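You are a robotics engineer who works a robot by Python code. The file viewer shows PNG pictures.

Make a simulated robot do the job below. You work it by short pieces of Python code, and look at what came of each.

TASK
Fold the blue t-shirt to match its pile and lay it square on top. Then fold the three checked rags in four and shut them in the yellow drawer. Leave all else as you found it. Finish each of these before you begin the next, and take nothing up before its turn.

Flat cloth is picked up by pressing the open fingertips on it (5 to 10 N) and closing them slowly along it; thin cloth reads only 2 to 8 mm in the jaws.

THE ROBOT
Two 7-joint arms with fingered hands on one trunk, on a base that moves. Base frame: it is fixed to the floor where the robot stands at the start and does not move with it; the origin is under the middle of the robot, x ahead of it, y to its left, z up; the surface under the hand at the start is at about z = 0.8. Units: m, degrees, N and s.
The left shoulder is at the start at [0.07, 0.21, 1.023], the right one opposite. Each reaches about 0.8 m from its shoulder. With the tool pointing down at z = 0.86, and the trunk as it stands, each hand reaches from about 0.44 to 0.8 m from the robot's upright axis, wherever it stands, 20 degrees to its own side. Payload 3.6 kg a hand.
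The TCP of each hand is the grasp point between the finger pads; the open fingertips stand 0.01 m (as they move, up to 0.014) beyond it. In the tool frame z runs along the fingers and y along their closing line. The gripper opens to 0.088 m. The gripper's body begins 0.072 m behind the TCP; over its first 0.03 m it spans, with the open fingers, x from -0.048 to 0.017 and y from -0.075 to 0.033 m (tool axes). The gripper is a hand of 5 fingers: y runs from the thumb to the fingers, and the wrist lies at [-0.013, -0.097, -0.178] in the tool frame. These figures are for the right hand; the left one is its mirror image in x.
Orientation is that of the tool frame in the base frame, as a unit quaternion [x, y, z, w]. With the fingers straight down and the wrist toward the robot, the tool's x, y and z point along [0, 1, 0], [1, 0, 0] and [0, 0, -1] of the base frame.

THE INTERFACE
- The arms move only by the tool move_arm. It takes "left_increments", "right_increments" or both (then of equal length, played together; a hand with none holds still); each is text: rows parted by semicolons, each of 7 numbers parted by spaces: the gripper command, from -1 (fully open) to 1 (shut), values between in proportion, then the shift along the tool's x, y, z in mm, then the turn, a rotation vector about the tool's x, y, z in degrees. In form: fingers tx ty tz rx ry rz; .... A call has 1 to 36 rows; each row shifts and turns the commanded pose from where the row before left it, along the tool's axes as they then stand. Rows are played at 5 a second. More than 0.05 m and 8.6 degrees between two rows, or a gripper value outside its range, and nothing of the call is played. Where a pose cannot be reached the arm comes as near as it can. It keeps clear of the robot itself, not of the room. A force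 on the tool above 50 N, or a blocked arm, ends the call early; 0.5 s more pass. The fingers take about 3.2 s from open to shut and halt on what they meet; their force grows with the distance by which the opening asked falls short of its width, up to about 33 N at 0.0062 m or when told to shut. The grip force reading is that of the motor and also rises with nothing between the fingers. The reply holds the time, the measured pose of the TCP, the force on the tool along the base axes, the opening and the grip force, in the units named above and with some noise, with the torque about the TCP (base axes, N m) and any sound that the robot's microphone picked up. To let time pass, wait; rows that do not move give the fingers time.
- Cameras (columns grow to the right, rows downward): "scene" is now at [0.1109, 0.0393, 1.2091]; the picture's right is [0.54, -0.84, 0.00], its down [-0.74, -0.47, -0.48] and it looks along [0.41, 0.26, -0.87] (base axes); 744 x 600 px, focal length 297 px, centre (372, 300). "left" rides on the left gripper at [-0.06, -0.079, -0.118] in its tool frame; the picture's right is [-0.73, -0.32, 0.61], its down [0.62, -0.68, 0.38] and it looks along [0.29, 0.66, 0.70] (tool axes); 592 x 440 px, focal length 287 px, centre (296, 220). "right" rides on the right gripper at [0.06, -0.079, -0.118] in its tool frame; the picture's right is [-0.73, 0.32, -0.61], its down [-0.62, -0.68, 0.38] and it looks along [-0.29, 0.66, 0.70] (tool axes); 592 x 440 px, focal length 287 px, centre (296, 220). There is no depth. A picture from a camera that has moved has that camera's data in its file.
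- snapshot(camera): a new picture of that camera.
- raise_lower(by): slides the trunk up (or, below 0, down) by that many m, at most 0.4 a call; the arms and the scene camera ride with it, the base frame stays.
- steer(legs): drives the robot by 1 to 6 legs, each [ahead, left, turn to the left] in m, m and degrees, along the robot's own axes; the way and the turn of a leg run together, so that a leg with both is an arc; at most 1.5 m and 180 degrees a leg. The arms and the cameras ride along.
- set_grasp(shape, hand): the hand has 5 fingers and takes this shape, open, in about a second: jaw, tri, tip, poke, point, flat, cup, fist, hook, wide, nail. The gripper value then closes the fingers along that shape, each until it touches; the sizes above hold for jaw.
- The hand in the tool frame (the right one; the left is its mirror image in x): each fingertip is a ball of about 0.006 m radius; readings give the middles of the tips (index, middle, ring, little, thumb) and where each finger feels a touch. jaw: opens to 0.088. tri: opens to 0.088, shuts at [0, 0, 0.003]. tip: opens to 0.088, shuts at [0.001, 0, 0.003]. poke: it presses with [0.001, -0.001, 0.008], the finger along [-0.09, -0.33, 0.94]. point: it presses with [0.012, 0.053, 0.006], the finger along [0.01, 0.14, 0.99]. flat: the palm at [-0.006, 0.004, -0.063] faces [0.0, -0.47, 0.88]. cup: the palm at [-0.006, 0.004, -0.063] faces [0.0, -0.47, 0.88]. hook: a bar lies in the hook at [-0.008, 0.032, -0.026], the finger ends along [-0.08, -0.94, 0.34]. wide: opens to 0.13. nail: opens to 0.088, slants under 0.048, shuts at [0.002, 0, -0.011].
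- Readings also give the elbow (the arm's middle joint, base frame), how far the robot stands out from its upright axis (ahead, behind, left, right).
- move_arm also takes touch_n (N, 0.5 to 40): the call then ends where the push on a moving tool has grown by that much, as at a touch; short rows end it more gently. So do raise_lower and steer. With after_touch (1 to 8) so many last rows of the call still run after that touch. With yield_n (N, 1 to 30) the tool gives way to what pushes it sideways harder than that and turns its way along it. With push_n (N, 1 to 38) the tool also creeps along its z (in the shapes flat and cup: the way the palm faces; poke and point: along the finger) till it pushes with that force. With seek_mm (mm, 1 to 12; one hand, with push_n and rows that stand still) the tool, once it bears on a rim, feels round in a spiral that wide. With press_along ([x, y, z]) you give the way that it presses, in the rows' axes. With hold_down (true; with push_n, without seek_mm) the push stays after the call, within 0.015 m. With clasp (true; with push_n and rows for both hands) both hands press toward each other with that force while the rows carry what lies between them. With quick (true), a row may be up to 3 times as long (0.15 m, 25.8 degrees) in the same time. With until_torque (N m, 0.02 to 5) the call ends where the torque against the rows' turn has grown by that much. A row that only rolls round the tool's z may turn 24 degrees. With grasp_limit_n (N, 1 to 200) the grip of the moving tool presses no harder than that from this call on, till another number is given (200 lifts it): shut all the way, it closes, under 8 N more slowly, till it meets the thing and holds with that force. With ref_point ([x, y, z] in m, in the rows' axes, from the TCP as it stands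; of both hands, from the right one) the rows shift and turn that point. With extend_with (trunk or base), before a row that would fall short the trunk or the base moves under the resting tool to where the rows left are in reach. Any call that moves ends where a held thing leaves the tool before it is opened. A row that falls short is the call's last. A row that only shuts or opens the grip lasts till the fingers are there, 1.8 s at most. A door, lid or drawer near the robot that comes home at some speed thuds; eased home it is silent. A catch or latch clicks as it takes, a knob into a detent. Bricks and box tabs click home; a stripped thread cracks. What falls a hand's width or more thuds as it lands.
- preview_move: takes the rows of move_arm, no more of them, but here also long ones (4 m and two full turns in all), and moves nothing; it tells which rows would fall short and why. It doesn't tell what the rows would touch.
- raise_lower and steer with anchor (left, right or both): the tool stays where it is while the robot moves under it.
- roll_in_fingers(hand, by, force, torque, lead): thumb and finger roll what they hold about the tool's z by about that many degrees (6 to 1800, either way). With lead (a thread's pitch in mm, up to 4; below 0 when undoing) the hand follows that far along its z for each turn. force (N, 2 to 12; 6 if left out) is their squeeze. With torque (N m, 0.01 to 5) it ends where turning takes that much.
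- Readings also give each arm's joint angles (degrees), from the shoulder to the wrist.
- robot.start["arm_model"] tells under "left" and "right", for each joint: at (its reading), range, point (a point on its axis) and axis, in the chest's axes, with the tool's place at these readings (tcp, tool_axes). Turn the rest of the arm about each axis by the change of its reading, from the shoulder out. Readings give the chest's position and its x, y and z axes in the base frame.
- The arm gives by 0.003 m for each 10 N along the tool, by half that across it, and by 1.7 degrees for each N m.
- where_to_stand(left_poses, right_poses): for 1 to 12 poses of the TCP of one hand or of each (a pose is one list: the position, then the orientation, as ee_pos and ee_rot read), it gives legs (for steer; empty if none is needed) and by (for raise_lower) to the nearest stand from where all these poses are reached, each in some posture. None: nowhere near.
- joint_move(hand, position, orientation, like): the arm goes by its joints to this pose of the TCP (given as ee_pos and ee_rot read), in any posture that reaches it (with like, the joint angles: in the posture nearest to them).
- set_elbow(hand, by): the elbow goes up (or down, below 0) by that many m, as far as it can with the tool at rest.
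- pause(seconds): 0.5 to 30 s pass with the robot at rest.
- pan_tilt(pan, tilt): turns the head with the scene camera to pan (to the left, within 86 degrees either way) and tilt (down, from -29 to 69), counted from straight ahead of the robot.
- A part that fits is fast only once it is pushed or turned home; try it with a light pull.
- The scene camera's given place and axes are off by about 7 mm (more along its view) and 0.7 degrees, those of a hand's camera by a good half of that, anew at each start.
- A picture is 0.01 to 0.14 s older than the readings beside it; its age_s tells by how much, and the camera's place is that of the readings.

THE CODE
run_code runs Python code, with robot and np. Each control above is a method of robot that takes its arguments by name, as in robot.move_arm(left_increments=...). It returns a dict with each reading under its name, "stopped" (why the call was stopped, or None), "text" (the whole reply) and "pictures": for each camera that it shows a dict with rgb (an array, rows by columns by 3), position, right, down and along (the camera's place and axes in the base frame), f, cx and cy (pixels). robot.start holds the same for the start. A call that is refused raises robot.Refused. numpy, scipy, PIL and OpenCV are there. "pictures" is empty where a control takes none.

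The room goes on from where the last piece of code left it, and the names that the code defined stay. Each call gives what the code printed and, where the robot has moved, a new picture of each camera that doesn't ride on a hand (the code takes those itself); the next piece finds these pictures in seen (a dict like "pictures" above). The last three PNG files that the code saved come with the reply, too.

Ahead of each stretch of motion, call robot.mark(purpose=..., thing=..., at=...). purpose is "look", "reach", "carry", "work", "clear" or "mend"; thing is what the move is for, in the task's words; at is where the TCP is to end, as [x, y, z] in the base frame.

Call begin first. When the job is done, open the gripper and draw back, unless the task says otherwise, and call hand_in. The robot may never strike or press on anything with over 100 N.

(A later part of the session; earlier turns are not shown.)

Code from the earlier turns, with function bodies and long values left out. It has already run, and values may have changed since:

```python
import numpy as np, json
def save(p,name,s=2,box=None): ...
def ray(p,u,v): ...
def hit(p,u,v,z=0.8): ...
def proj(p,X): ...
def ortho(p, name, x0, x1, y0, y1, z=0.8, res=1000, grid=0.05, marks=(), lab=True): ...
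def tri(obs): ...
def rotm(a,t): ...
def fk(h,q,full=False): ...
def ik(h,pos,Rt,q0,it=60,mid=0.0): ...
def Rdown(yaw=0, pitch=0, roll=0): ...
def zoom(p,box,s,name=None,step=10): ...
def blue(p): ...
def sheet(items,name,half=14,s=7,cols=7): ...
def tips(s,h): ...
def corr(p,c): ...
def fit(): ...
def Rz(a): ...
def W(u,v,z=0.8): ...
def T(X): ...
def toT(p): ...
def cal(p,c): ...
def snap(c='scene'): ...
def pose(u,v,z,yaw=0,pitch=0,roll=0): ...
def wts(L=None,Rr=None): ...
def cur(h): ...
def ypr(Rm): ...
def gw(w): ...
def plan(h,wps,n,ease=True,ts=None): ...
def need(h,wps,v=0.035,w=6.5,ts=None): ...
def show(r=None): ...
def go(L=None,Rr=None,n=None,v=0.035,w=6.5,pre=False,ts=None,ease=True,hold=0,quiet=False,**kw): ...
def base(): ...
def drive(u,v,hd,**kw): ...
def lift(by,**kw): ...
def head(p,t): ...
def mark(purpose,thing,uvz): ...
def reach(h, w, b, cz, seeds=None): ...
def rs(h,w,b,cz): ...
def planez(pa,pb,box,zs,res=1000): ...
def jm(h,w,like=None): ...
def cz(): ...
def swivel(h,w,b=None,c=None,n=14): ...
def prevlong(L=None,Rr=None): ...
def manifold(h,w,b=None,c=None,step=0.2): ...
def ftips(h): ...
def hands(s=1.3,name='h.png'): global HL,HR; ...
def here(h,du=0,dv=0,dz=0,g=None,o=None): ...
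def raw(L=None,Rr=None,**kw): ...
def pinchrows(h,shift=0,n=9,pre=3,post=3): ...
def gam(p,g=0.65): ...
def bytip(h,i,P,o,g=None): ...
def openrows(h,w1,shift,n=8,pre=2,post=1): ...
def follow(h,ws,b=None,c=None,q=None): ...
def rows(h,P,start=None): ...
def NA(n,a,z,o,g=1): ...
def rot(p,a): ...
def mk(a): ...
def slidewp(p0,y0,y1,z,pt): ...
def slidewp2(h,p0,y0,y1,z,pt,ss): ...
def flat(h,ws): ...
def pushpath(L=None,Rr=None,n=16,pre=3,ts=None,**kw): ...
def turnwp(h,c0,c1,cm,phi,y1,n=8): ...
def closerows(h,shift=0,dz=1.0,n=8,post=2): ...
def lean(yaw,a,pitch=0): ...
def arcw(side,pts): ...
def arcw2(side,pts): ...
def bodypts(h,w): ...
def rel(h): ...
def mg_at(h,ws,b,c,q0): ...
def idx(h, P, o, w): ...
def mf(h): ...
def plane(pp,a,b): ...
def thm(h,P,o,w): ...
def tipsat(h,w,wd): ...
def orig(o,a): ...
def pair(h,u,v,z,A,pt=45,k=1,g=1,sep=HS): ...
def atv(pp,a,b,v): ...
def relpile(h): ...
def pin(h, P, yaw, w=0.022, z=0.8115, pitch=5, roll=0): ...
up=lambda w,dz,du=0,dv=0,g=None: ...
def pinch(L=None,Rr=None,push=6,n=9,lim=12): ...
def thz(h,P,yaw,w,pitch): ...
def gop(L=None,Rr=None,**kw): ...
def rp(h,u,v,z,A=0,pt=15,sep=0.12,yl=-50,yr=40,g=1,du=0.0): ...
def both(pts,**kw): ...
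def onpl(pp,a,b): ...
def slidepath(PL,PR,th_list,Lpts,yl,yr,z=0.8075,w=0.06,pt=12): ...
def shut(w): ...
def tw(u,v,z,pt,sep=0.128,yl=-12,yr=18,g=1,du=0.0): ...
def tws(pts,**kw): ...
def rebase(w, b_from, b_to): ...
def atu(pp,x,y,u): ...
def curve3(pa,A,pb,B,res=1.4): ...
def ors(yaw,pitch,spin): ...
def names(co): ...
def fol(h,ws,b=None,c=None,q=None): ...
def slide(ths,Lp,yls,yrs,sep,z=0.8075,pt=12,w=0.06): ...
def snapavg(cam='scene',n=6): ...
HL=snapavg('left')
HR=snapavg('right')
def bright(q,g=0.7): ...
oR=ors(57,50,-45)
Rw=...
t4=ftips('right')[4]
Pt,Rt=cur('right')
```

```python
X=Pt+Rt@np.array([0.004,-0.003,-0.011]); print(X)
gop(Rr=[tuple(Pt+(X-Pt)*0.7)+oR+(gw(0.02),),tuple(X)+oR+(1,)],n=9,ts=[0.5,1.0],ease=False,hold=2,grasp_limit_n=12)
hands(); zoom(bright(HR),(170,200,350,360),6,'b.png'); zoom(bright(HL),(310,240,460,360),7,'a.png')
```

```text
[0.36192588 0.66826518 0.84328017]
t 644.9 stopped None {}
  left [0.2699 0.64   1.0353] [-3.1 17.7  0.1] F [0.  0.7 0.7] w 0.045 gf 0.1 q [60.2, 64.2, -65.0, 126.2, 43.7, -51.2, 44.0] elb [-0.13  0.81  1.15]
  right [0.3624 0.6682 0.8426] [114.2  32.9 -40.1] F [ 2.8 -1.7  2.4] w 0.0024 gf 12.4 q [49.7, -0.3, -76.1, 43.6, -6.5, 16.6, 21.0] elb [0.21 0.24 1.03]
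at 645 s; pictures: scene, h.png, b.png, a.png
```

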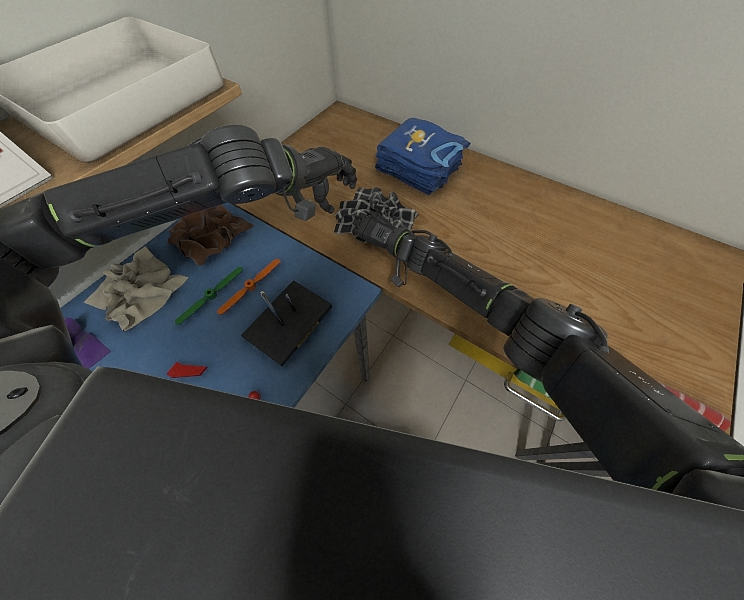

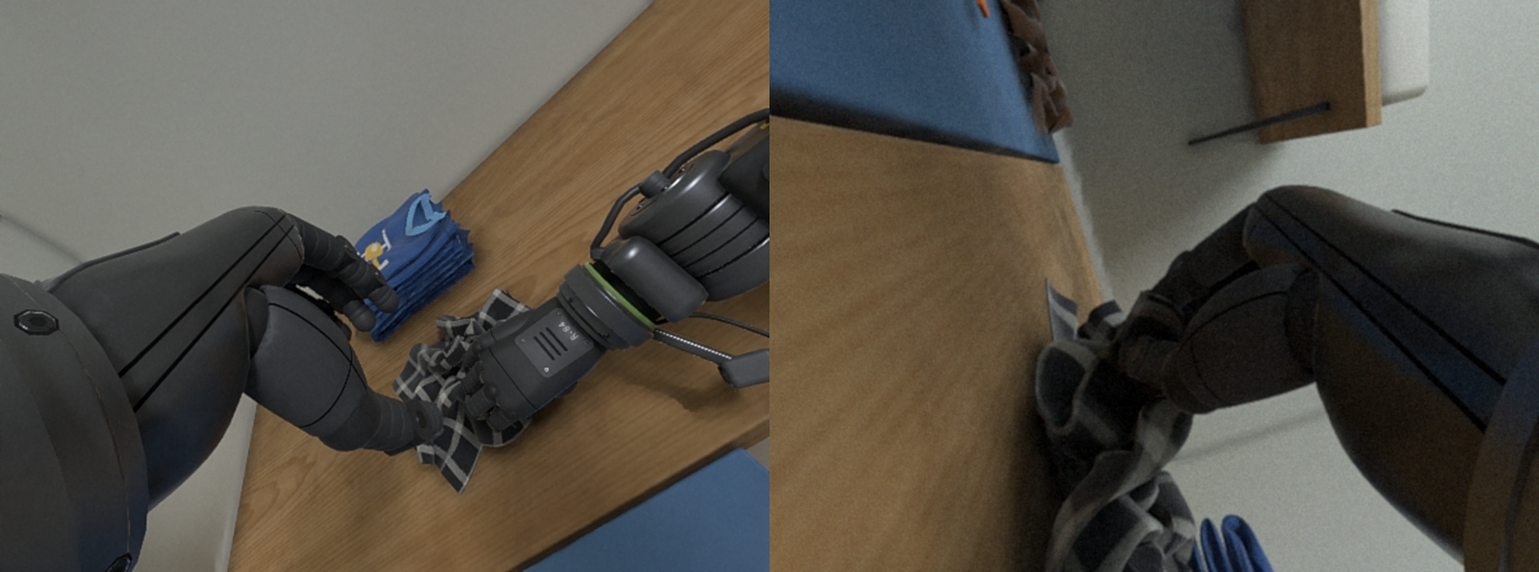

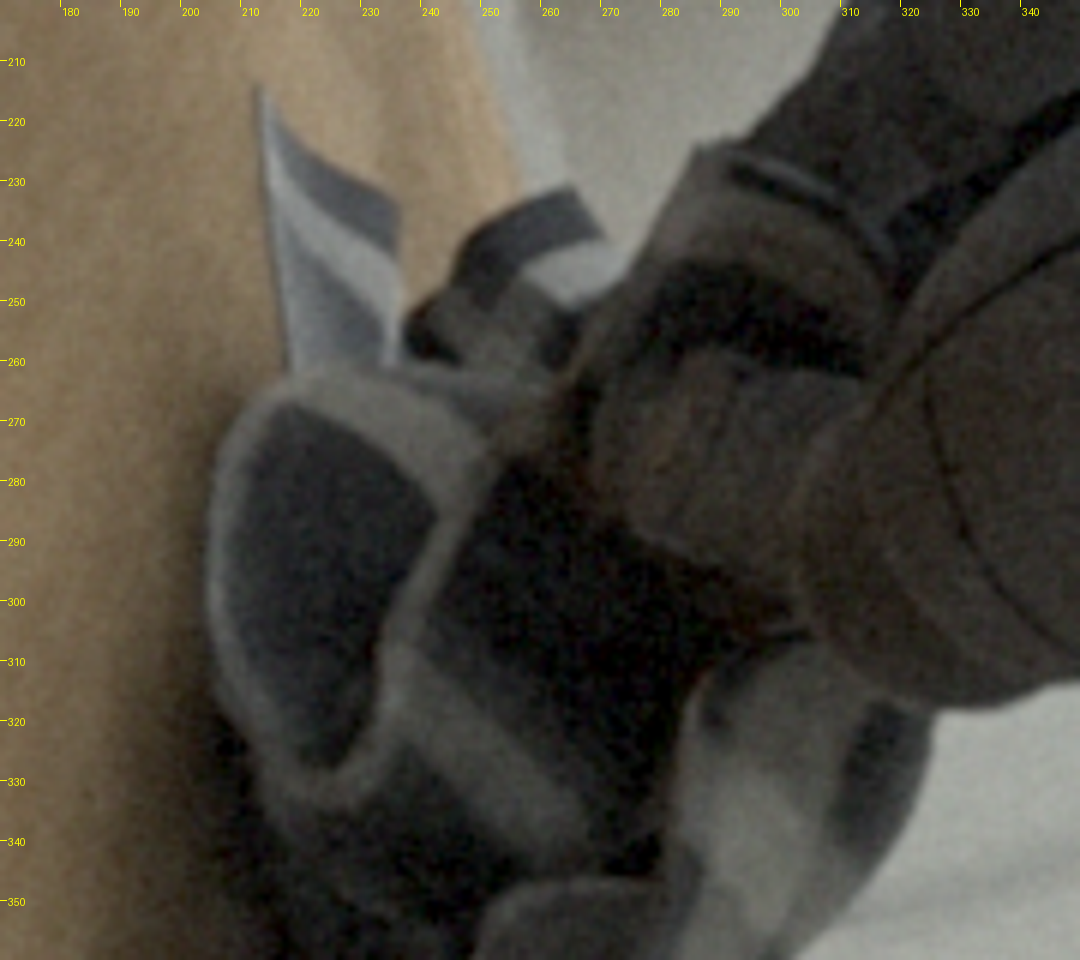

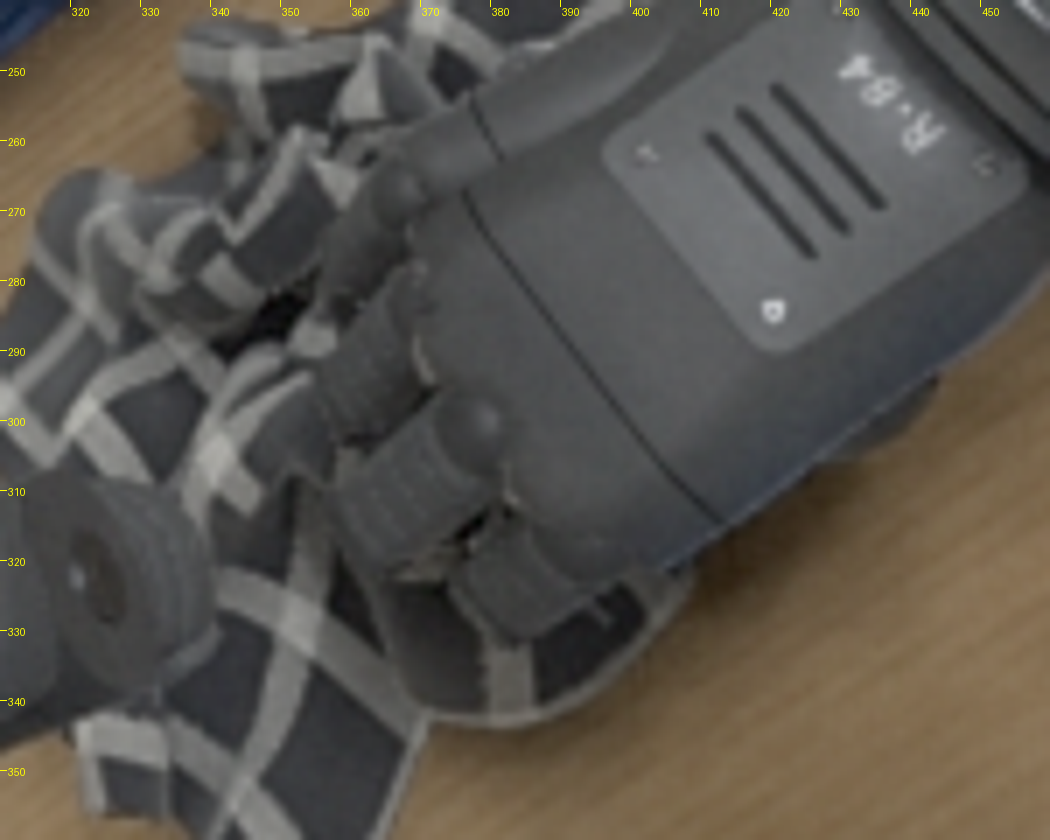

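```python
Rw=[(0.367,0.635,0.90)+ors(56,46,-30)+(1,),(0.385,0.575,0.995)+ors(54,42,-8)+(1,)]
Lw=[(0.215,0.605,0.99)+ors(0,35,-10)+(gw(0.046),),(0.175,0.535,0.90)+ors(2,52,-22)+(gw(0.046),)]
fol('right',Rw); fol('left',Lw); print(bodypts('right',Rw[1]),bodypts('left',Lw[1]))
mark('work','black checked rag',Rw[1][:3])
gop(L=Lw,Rr=Rw,v=0.022)
hands()
```

```text
right [0.367, 0.635, 0.9, 95.731, 38.533, -27.374] [ 49  11 -73  69   0  -4  29] err 0.000 mg 33 elb [0.23 0.18 1.03] wr [0.31 0.45 0.97]
   right [0.385, 0.575, 0.995, 64.709, 41.5, -7.143] [ 44  20 -59  96   4 -33  38] err 0.000 mg 42 elb [0.23 0.13 1.02] wr [0.29 0.41 1.06]
left [0.215, 0.605, 0.99, 12.148, 34.393, -6.933] [ 25  66 -56 140 -12 -52  82] err 0.000 mg 4 elb [-0.19  0.78  1.1 ] wr [0.03 0.6  1.08] pin 0.16
   left [0.175, 0.535, 0.9, 35.275, 46.939, -25.617] [-14  40 -46 127 -73 -48 108] err 0.000 mg 17 elb [-0.27  0.66  0.98] wr [-0.02  0.5   0.94] pin 0.20
{'cam': [0.262, 0.488, 1.025], 'wrist': [0.295, 0.406, 1.064], 'b0': [0.369, 0.454, 1.013], 'b1': [0.404, 0.527, 1.085], 'b2': [0.313, 0.487, 1.007], 'b3': [0.347, 0.56, 1.078], 'thumb_open': [0.376, 0.555, 0.974], 'index': [0.388, 0.593, 1.006], 'little': [0.418, 0.564, 1.021]} {'cam': [0.054, 0.445, 0.933], 'wrist': [-0.023, 0.504, 0.935], 'b0': [0.054, 0.547, 0.883], 'b1': [0.114, 0.59, 0.962], 'b2': [0.071, 0.487, 0.903], 'b3': [0.131, 0.53, 0.981], 'thumb_open': [0.159, 0.523, 0.877], 'index': [0.19, 0.538, 0.914], 'little': [0.167, 0.576, 0.911]}
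t 649.0 stopped None {}
  left [0.1756 0.5341 0.8994] [ 35.2  47.  -25.5] F [-0.1  1.8  2.1] w 0.045 gf 0.0 q [6.0, 48.8, -70.4, 127.4, -69.7, -65.9, 114.3] elb [-0.21  0.72  1.  ]
  right [0.3845 0.5748 0.9958] [64.8 41.4 -7.5] F [ 2.9 -1.6  2. ] w 0.0 gf 11.9 q [42.9, 19.9, -57.7, 97.8, 3.6, -34.2, 36.9] elb [0.23 0.12 1.01]
at 649 s; pictures: scene, h.png
```

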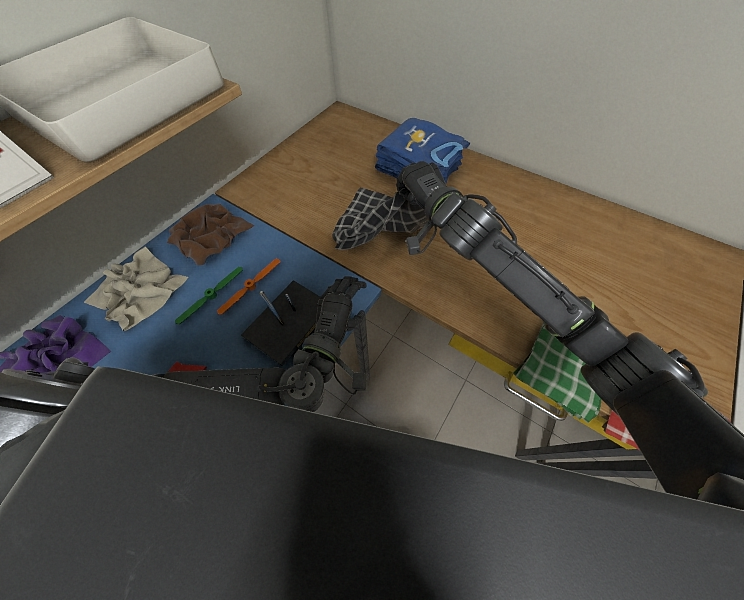

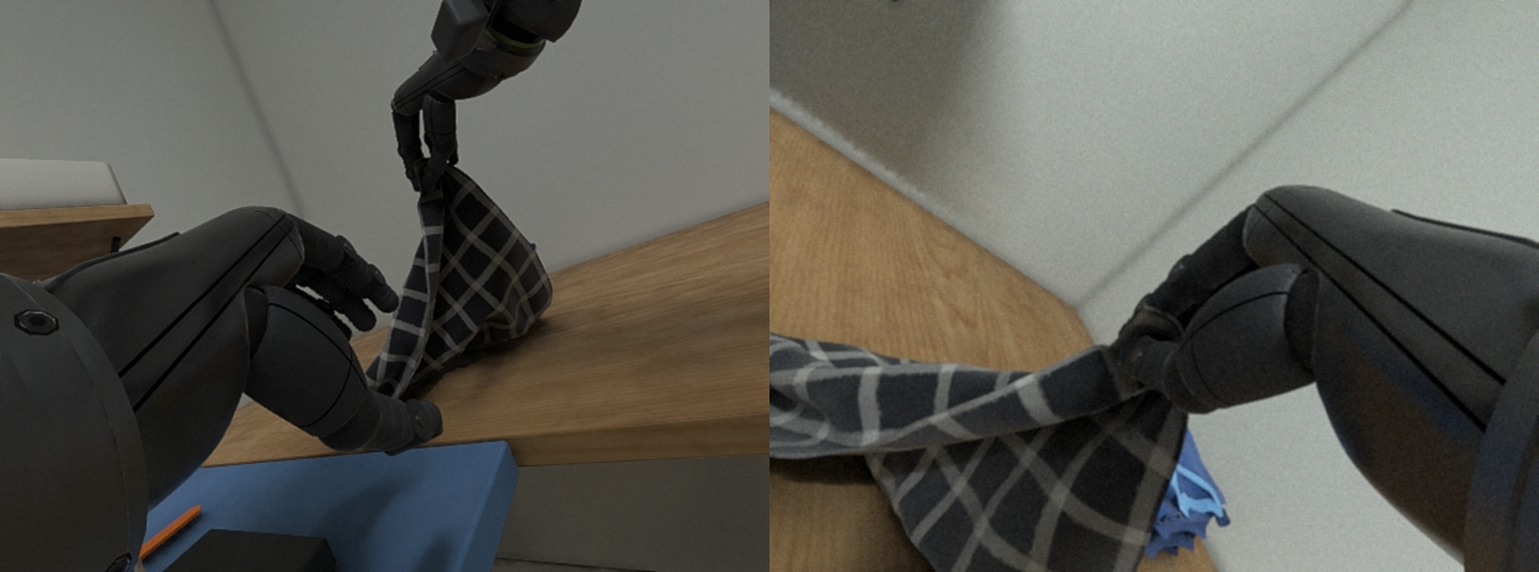

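```python
show()
p=snap('scene')
from PIL import Image
Image.fromarray(p['rgb']).resize((1116,900)).save('s.png')
hands()
print(base(),cz())
import inspect
```

```text
t 649.0 stopped None {}
  left [0.1756 0.5341 0.8994] [ 35.2  47.  -25.5] F [-0.1  1.8  2.1] w 0.045 gf 0.0 q [6.0, 48.8, -70.4, 127.4, -69.7, -65.9, 114.3] elb [-0.21  0.72  1.  ]
  right [0.3845 0.5748 0.9958] [64.8 41.4 -7.5] F [ 2.9 -1.6  2. ] w 0.0 gf 11.9 q [42.9, 19.9, -57.7, 97.8, 3.6, -34.2, 36.9] elb [0.23 0.12 1.01]
[-0.14608516  0.28544356 22.4       ] 1.2214
at 649 s; pictures: s.png, h.png
```

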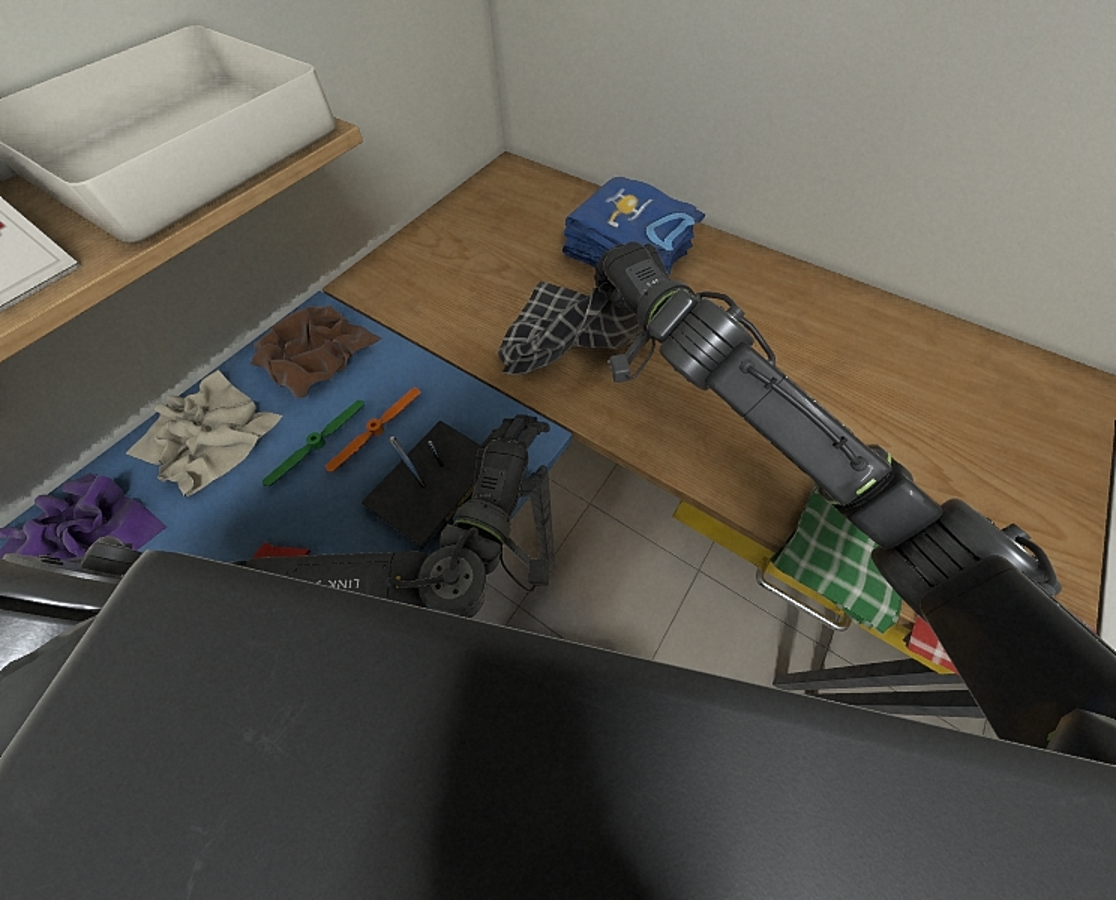

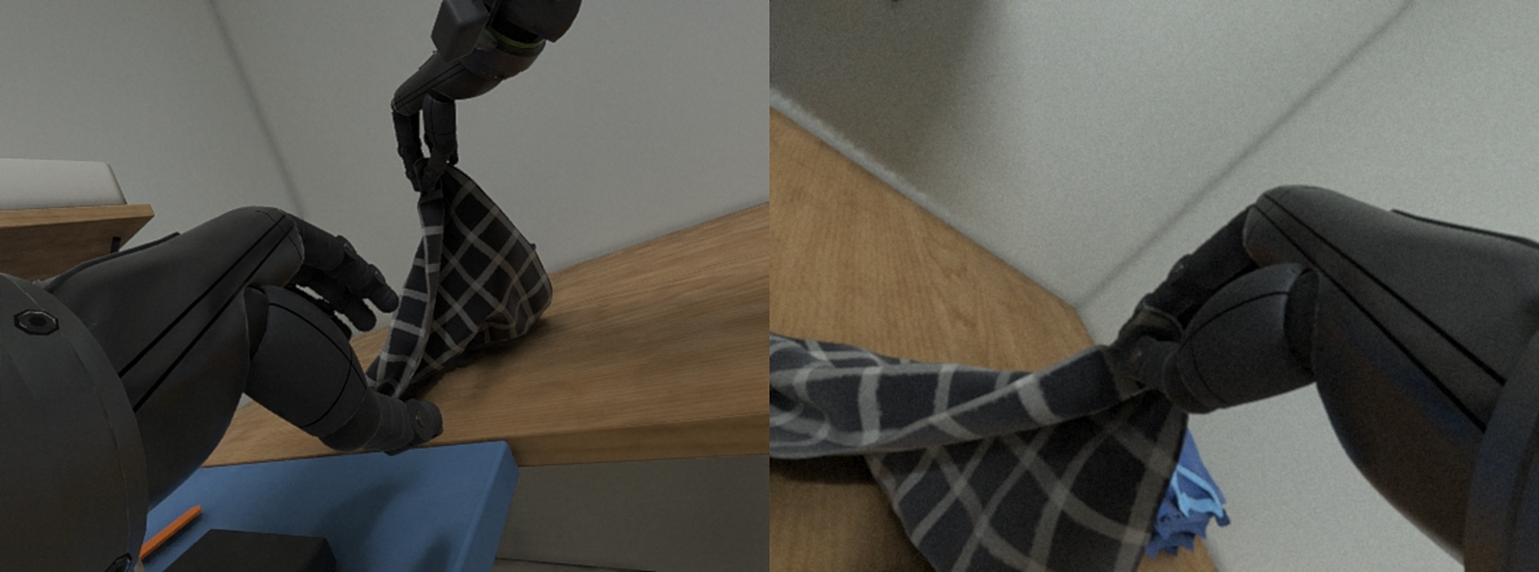

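```python
B7=(-0.25,0.18,10)
mark('carry','black checked rag',(0.331,0.349,0.996))
r=drive(*B7)
show()
p=snap('scene'); Image.fromarray(p['rgb']).resize((1116,900)).save('s.png')
hands()
```

```text
base [-0.244  0.179 10.2  ] None [0.62, 0.27, 0.49, 0.36]
t 651.2 stopped None {}
  left [0.1207 0.3547 0.8989] [ 23.2  47.  -25.8] F [-0.2  1.7  2. ] w 0.045 gf 0.1 q [6.0, 48.7, -70.3, 127.2, -69.9, -65.8, 114.6] elb [-0.22  0.61  1.  ]
  right [0.3329 0.3507 0.9954] [52.5 41.3 -7.6] F [ 2.2 -2.3  1.7] w 0.0 gf 12.3 q [42.9, 19.8, -57.7, 97.6, 3.5, -34.2, 36.9] elb [ 0.09 -0.06  1.01]
at 651 s; pictures: scene, s.png, h.png
```

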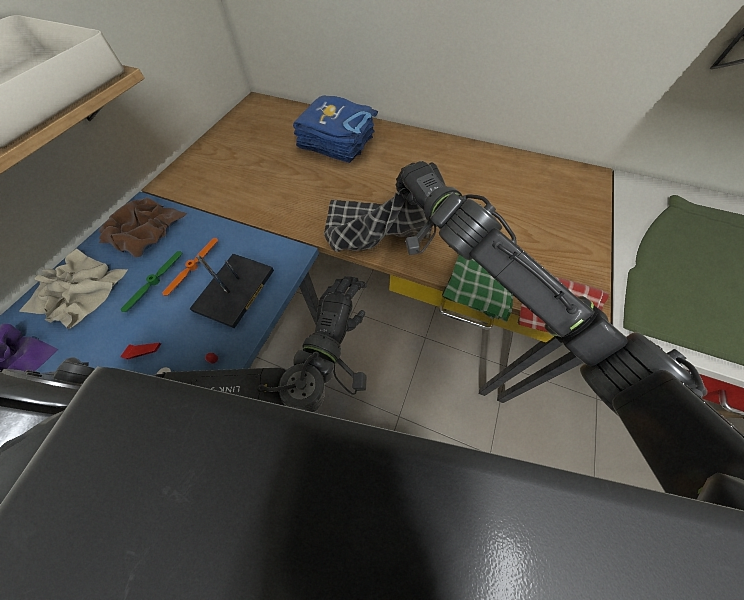

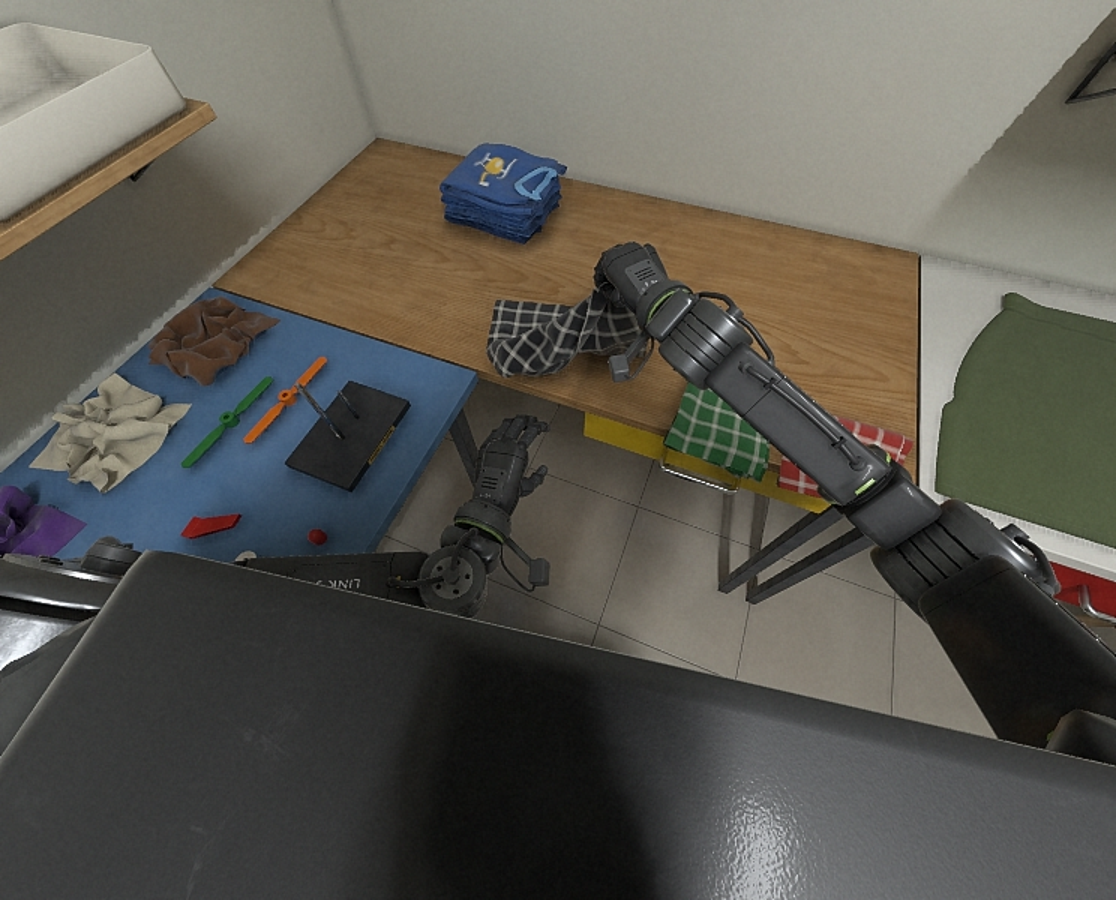

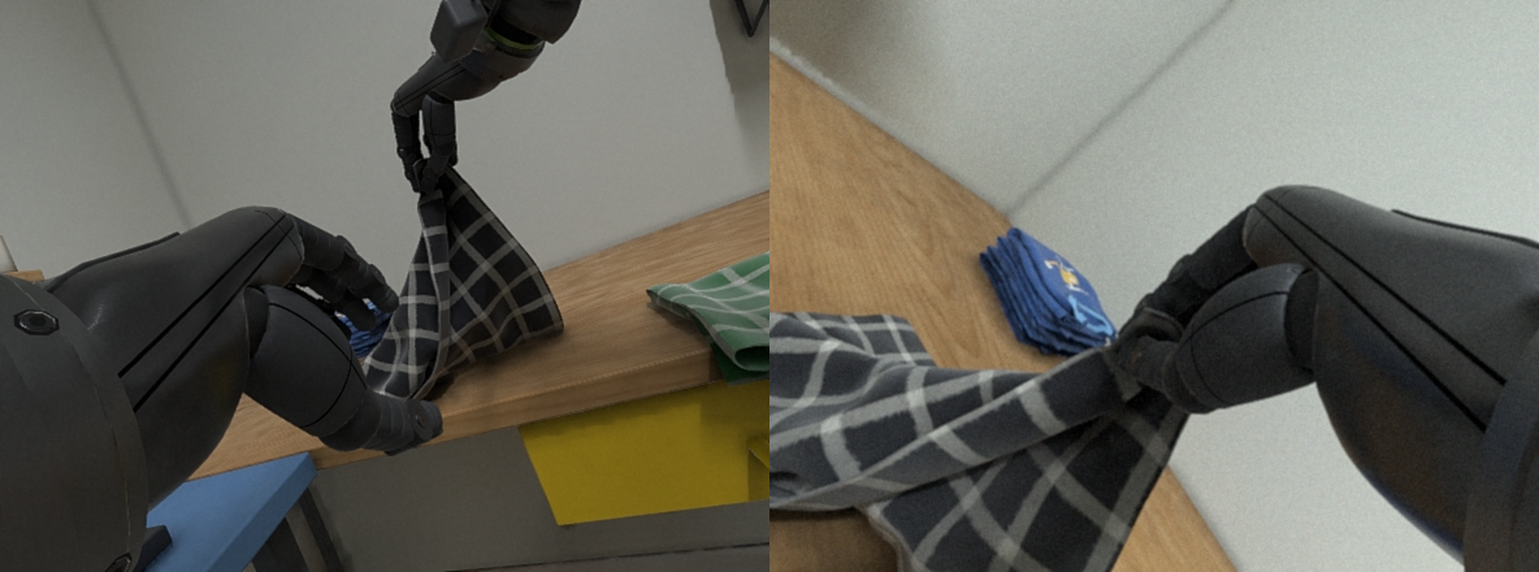

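```python
p=snapavg('scene'); pb=bright(p)
zoom(pb,(310,150,470,270),7,'z.png')
ortho(pb,'o.png',0.2,0.6,0.2,0.7,z=0.805,res=2000)
pl=bright(snapavg('left')); zoom(pl,(230,100,470,340),4,'zl.png')
```

```text
at 651 s; pictures: z.png, o.png, zl.png
```

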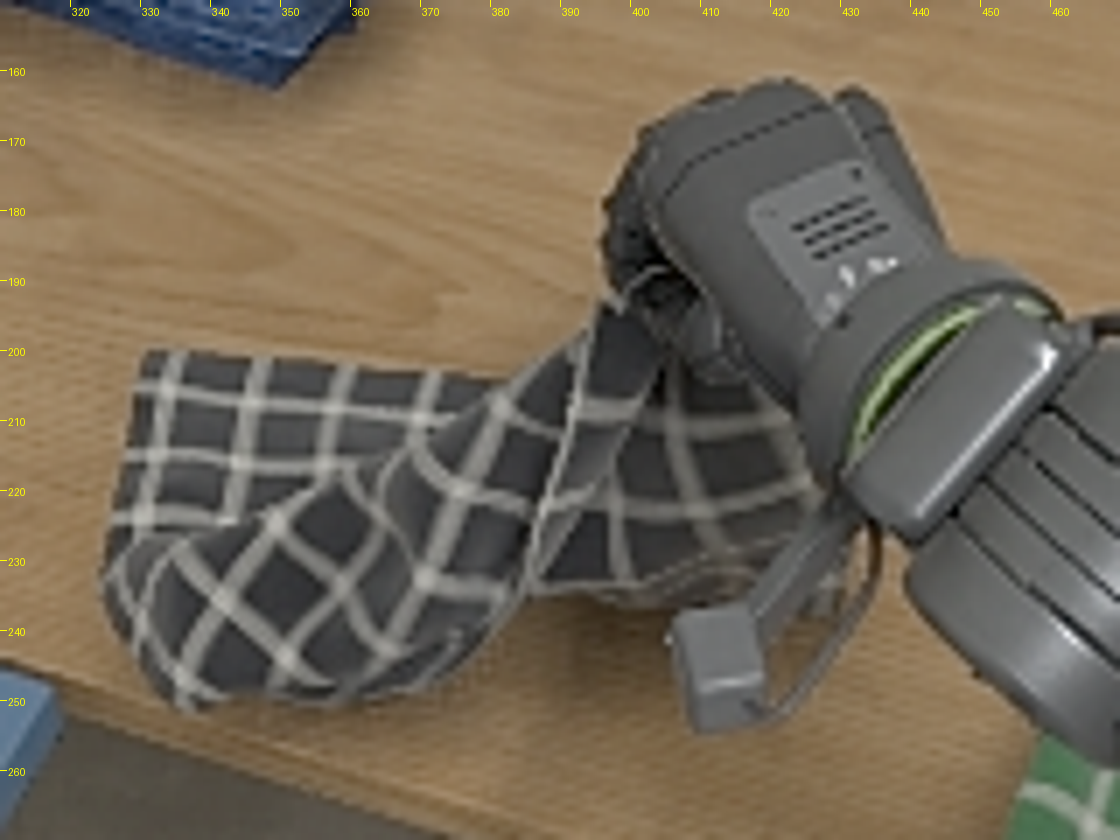

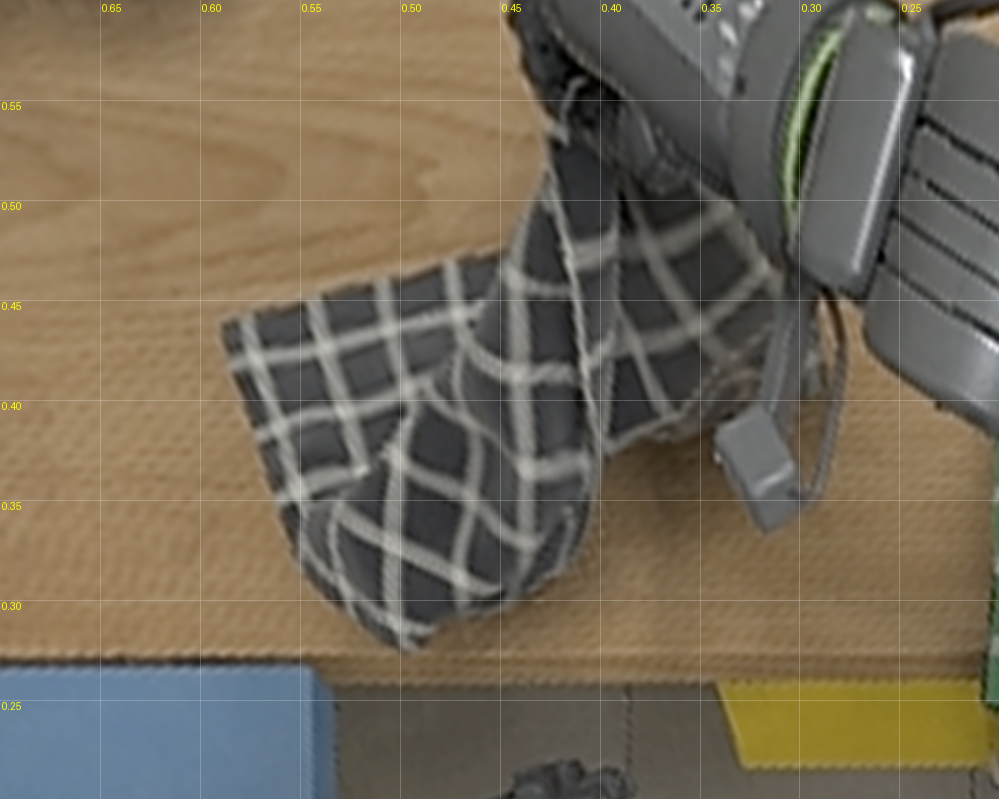

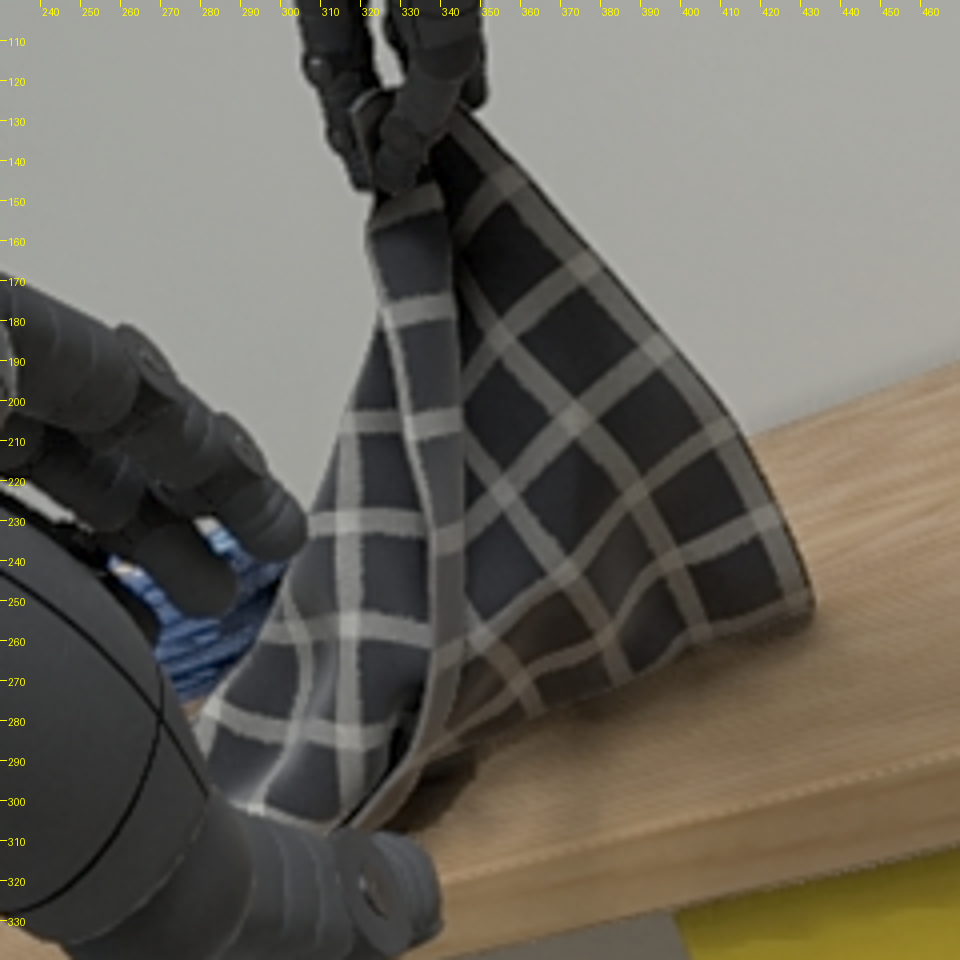

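```python
Rw=[(0.315,0.305,1.035,*ors(41,42,-8),1),(0.295,0.29,1.095,*ors(39,42,-8),1),(0.28,0.325,1.135,*ors(39,42,-8),1),(0.272,0.385,1.142,*ors(40,42,-8),1)]
fol('right',Rw)
mark('carry','black checked rag',Rw[-1])
gop(Rr=Rw,v=0.025)
p=snapavg('scene'); pb=bright(p)
zoom(pb,(290,100,490,290),5,'z.png')
pl=bright(snapavg('left')); zoom(pl,(150,0,500,380),3,'zl.png')
```

```text
right [0.315, 0.305, 1.035, 51.709, 41.5, -7.143] [ 44  28 -56 110   9 -40  37] err 0.000 mg 34 elb [ 0.09 -0.1   1.03] wr [0.19 0.16 1.1 ]
   right [0.295, 0.29, 1.095, 49.709, 41.5, -7.143] [ 50  31 -56 120  13 -52  41] err 0.000 mg 24 elb [ 0.1  -0.11  1.06] wr [0.16 0.15 1.16]
   right [0.28, 0.325, 1.135, 49.709, 41.5, -7.143] [ 61  27 -62 119  14 -59  48] err 0.000 mg 22 elb [ 0.13 -0.09  1.09] wr [0.15 0.19 1.2 ]
   right [0.272, 0.385, 1.142, 50.709, 41.5, -7.143] [ 68  18 -69 111  11 -60  54] err 0.000 mg 20 elb [ 0.15 -0.03  1.12] wr [0.14 0.24 1.21]
t 655.1 stopped None {}
  left [0.1202 0.3545 0.8992] [ 23.1  47.1 -25.8] F [0.  1.8 2.3] w 0.045 gf 0.0 q [6.0, 48.7, -70.3, 127.3, -69.8, -65.8, 114.5] elb [-0.22  0.61  1.  ]
  right [0.2708 0.3852 1.1419] [50.7 41.5 -7.3] F [ 2.4 -2.7  1.7] w 0.0 gf 12.2 q [56.6, 12.7, -56.9, 112.7, 9.8, -63.4, 39.3] elb [ 0.13 -0.01  1.07]
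at 657 s; pictures: scene, z.png, zl.png
```

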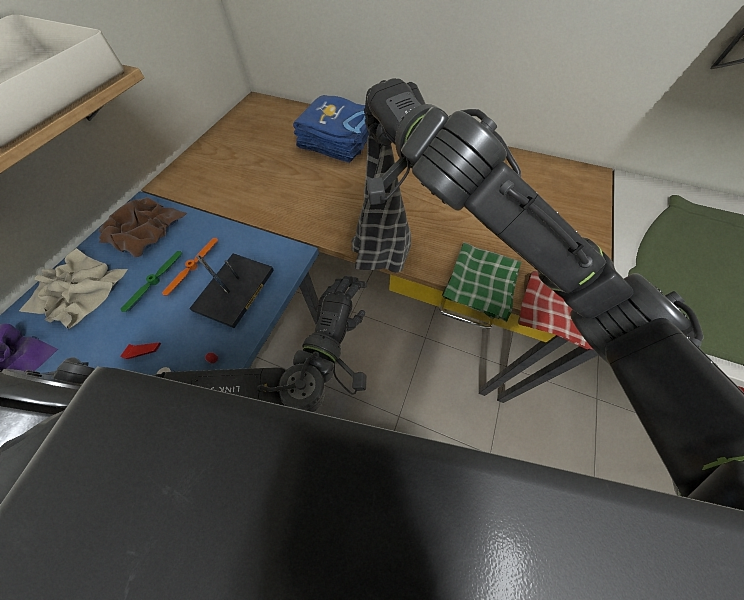

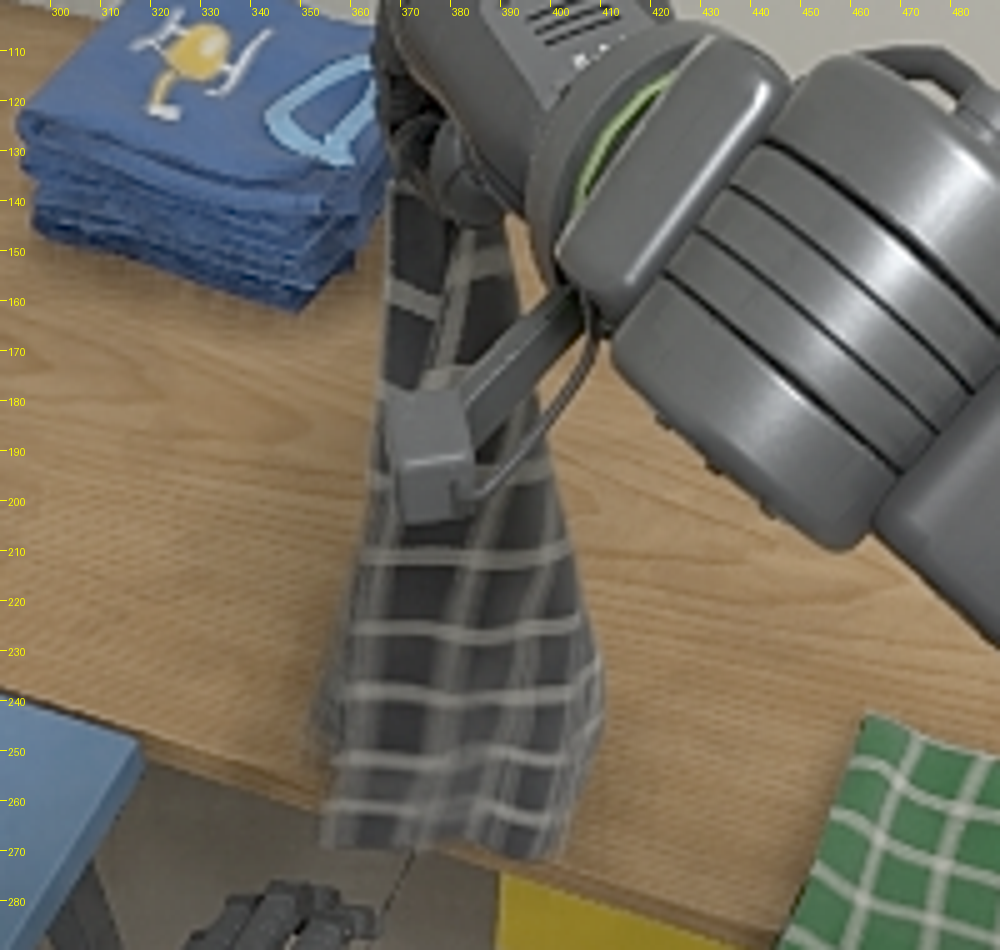

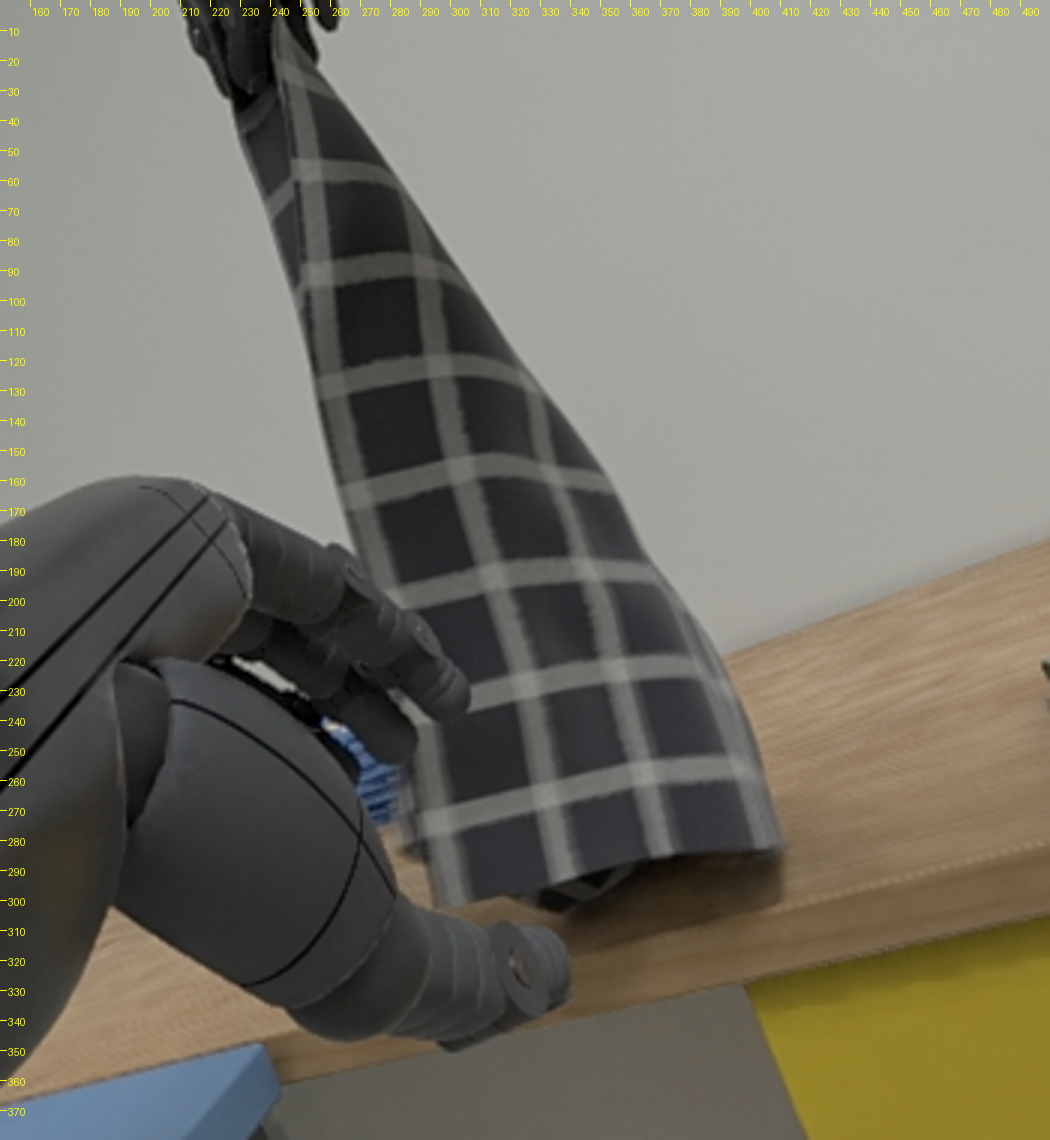

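```python
p=snapavg('scene'); pb=bright(p)
zoom(pb,(320,100,450,290),5,'z.png')
pl=bright(snapavg('left')); zoom(pl,(150,0,500,380),3,'zl.png')
pr=bright(snapavg('right')); zoom(pr,(0,100,450,440),2.5,'zr.png')
```

```text
at 658 s; pictures: z.png, zl.png, zr.png
```

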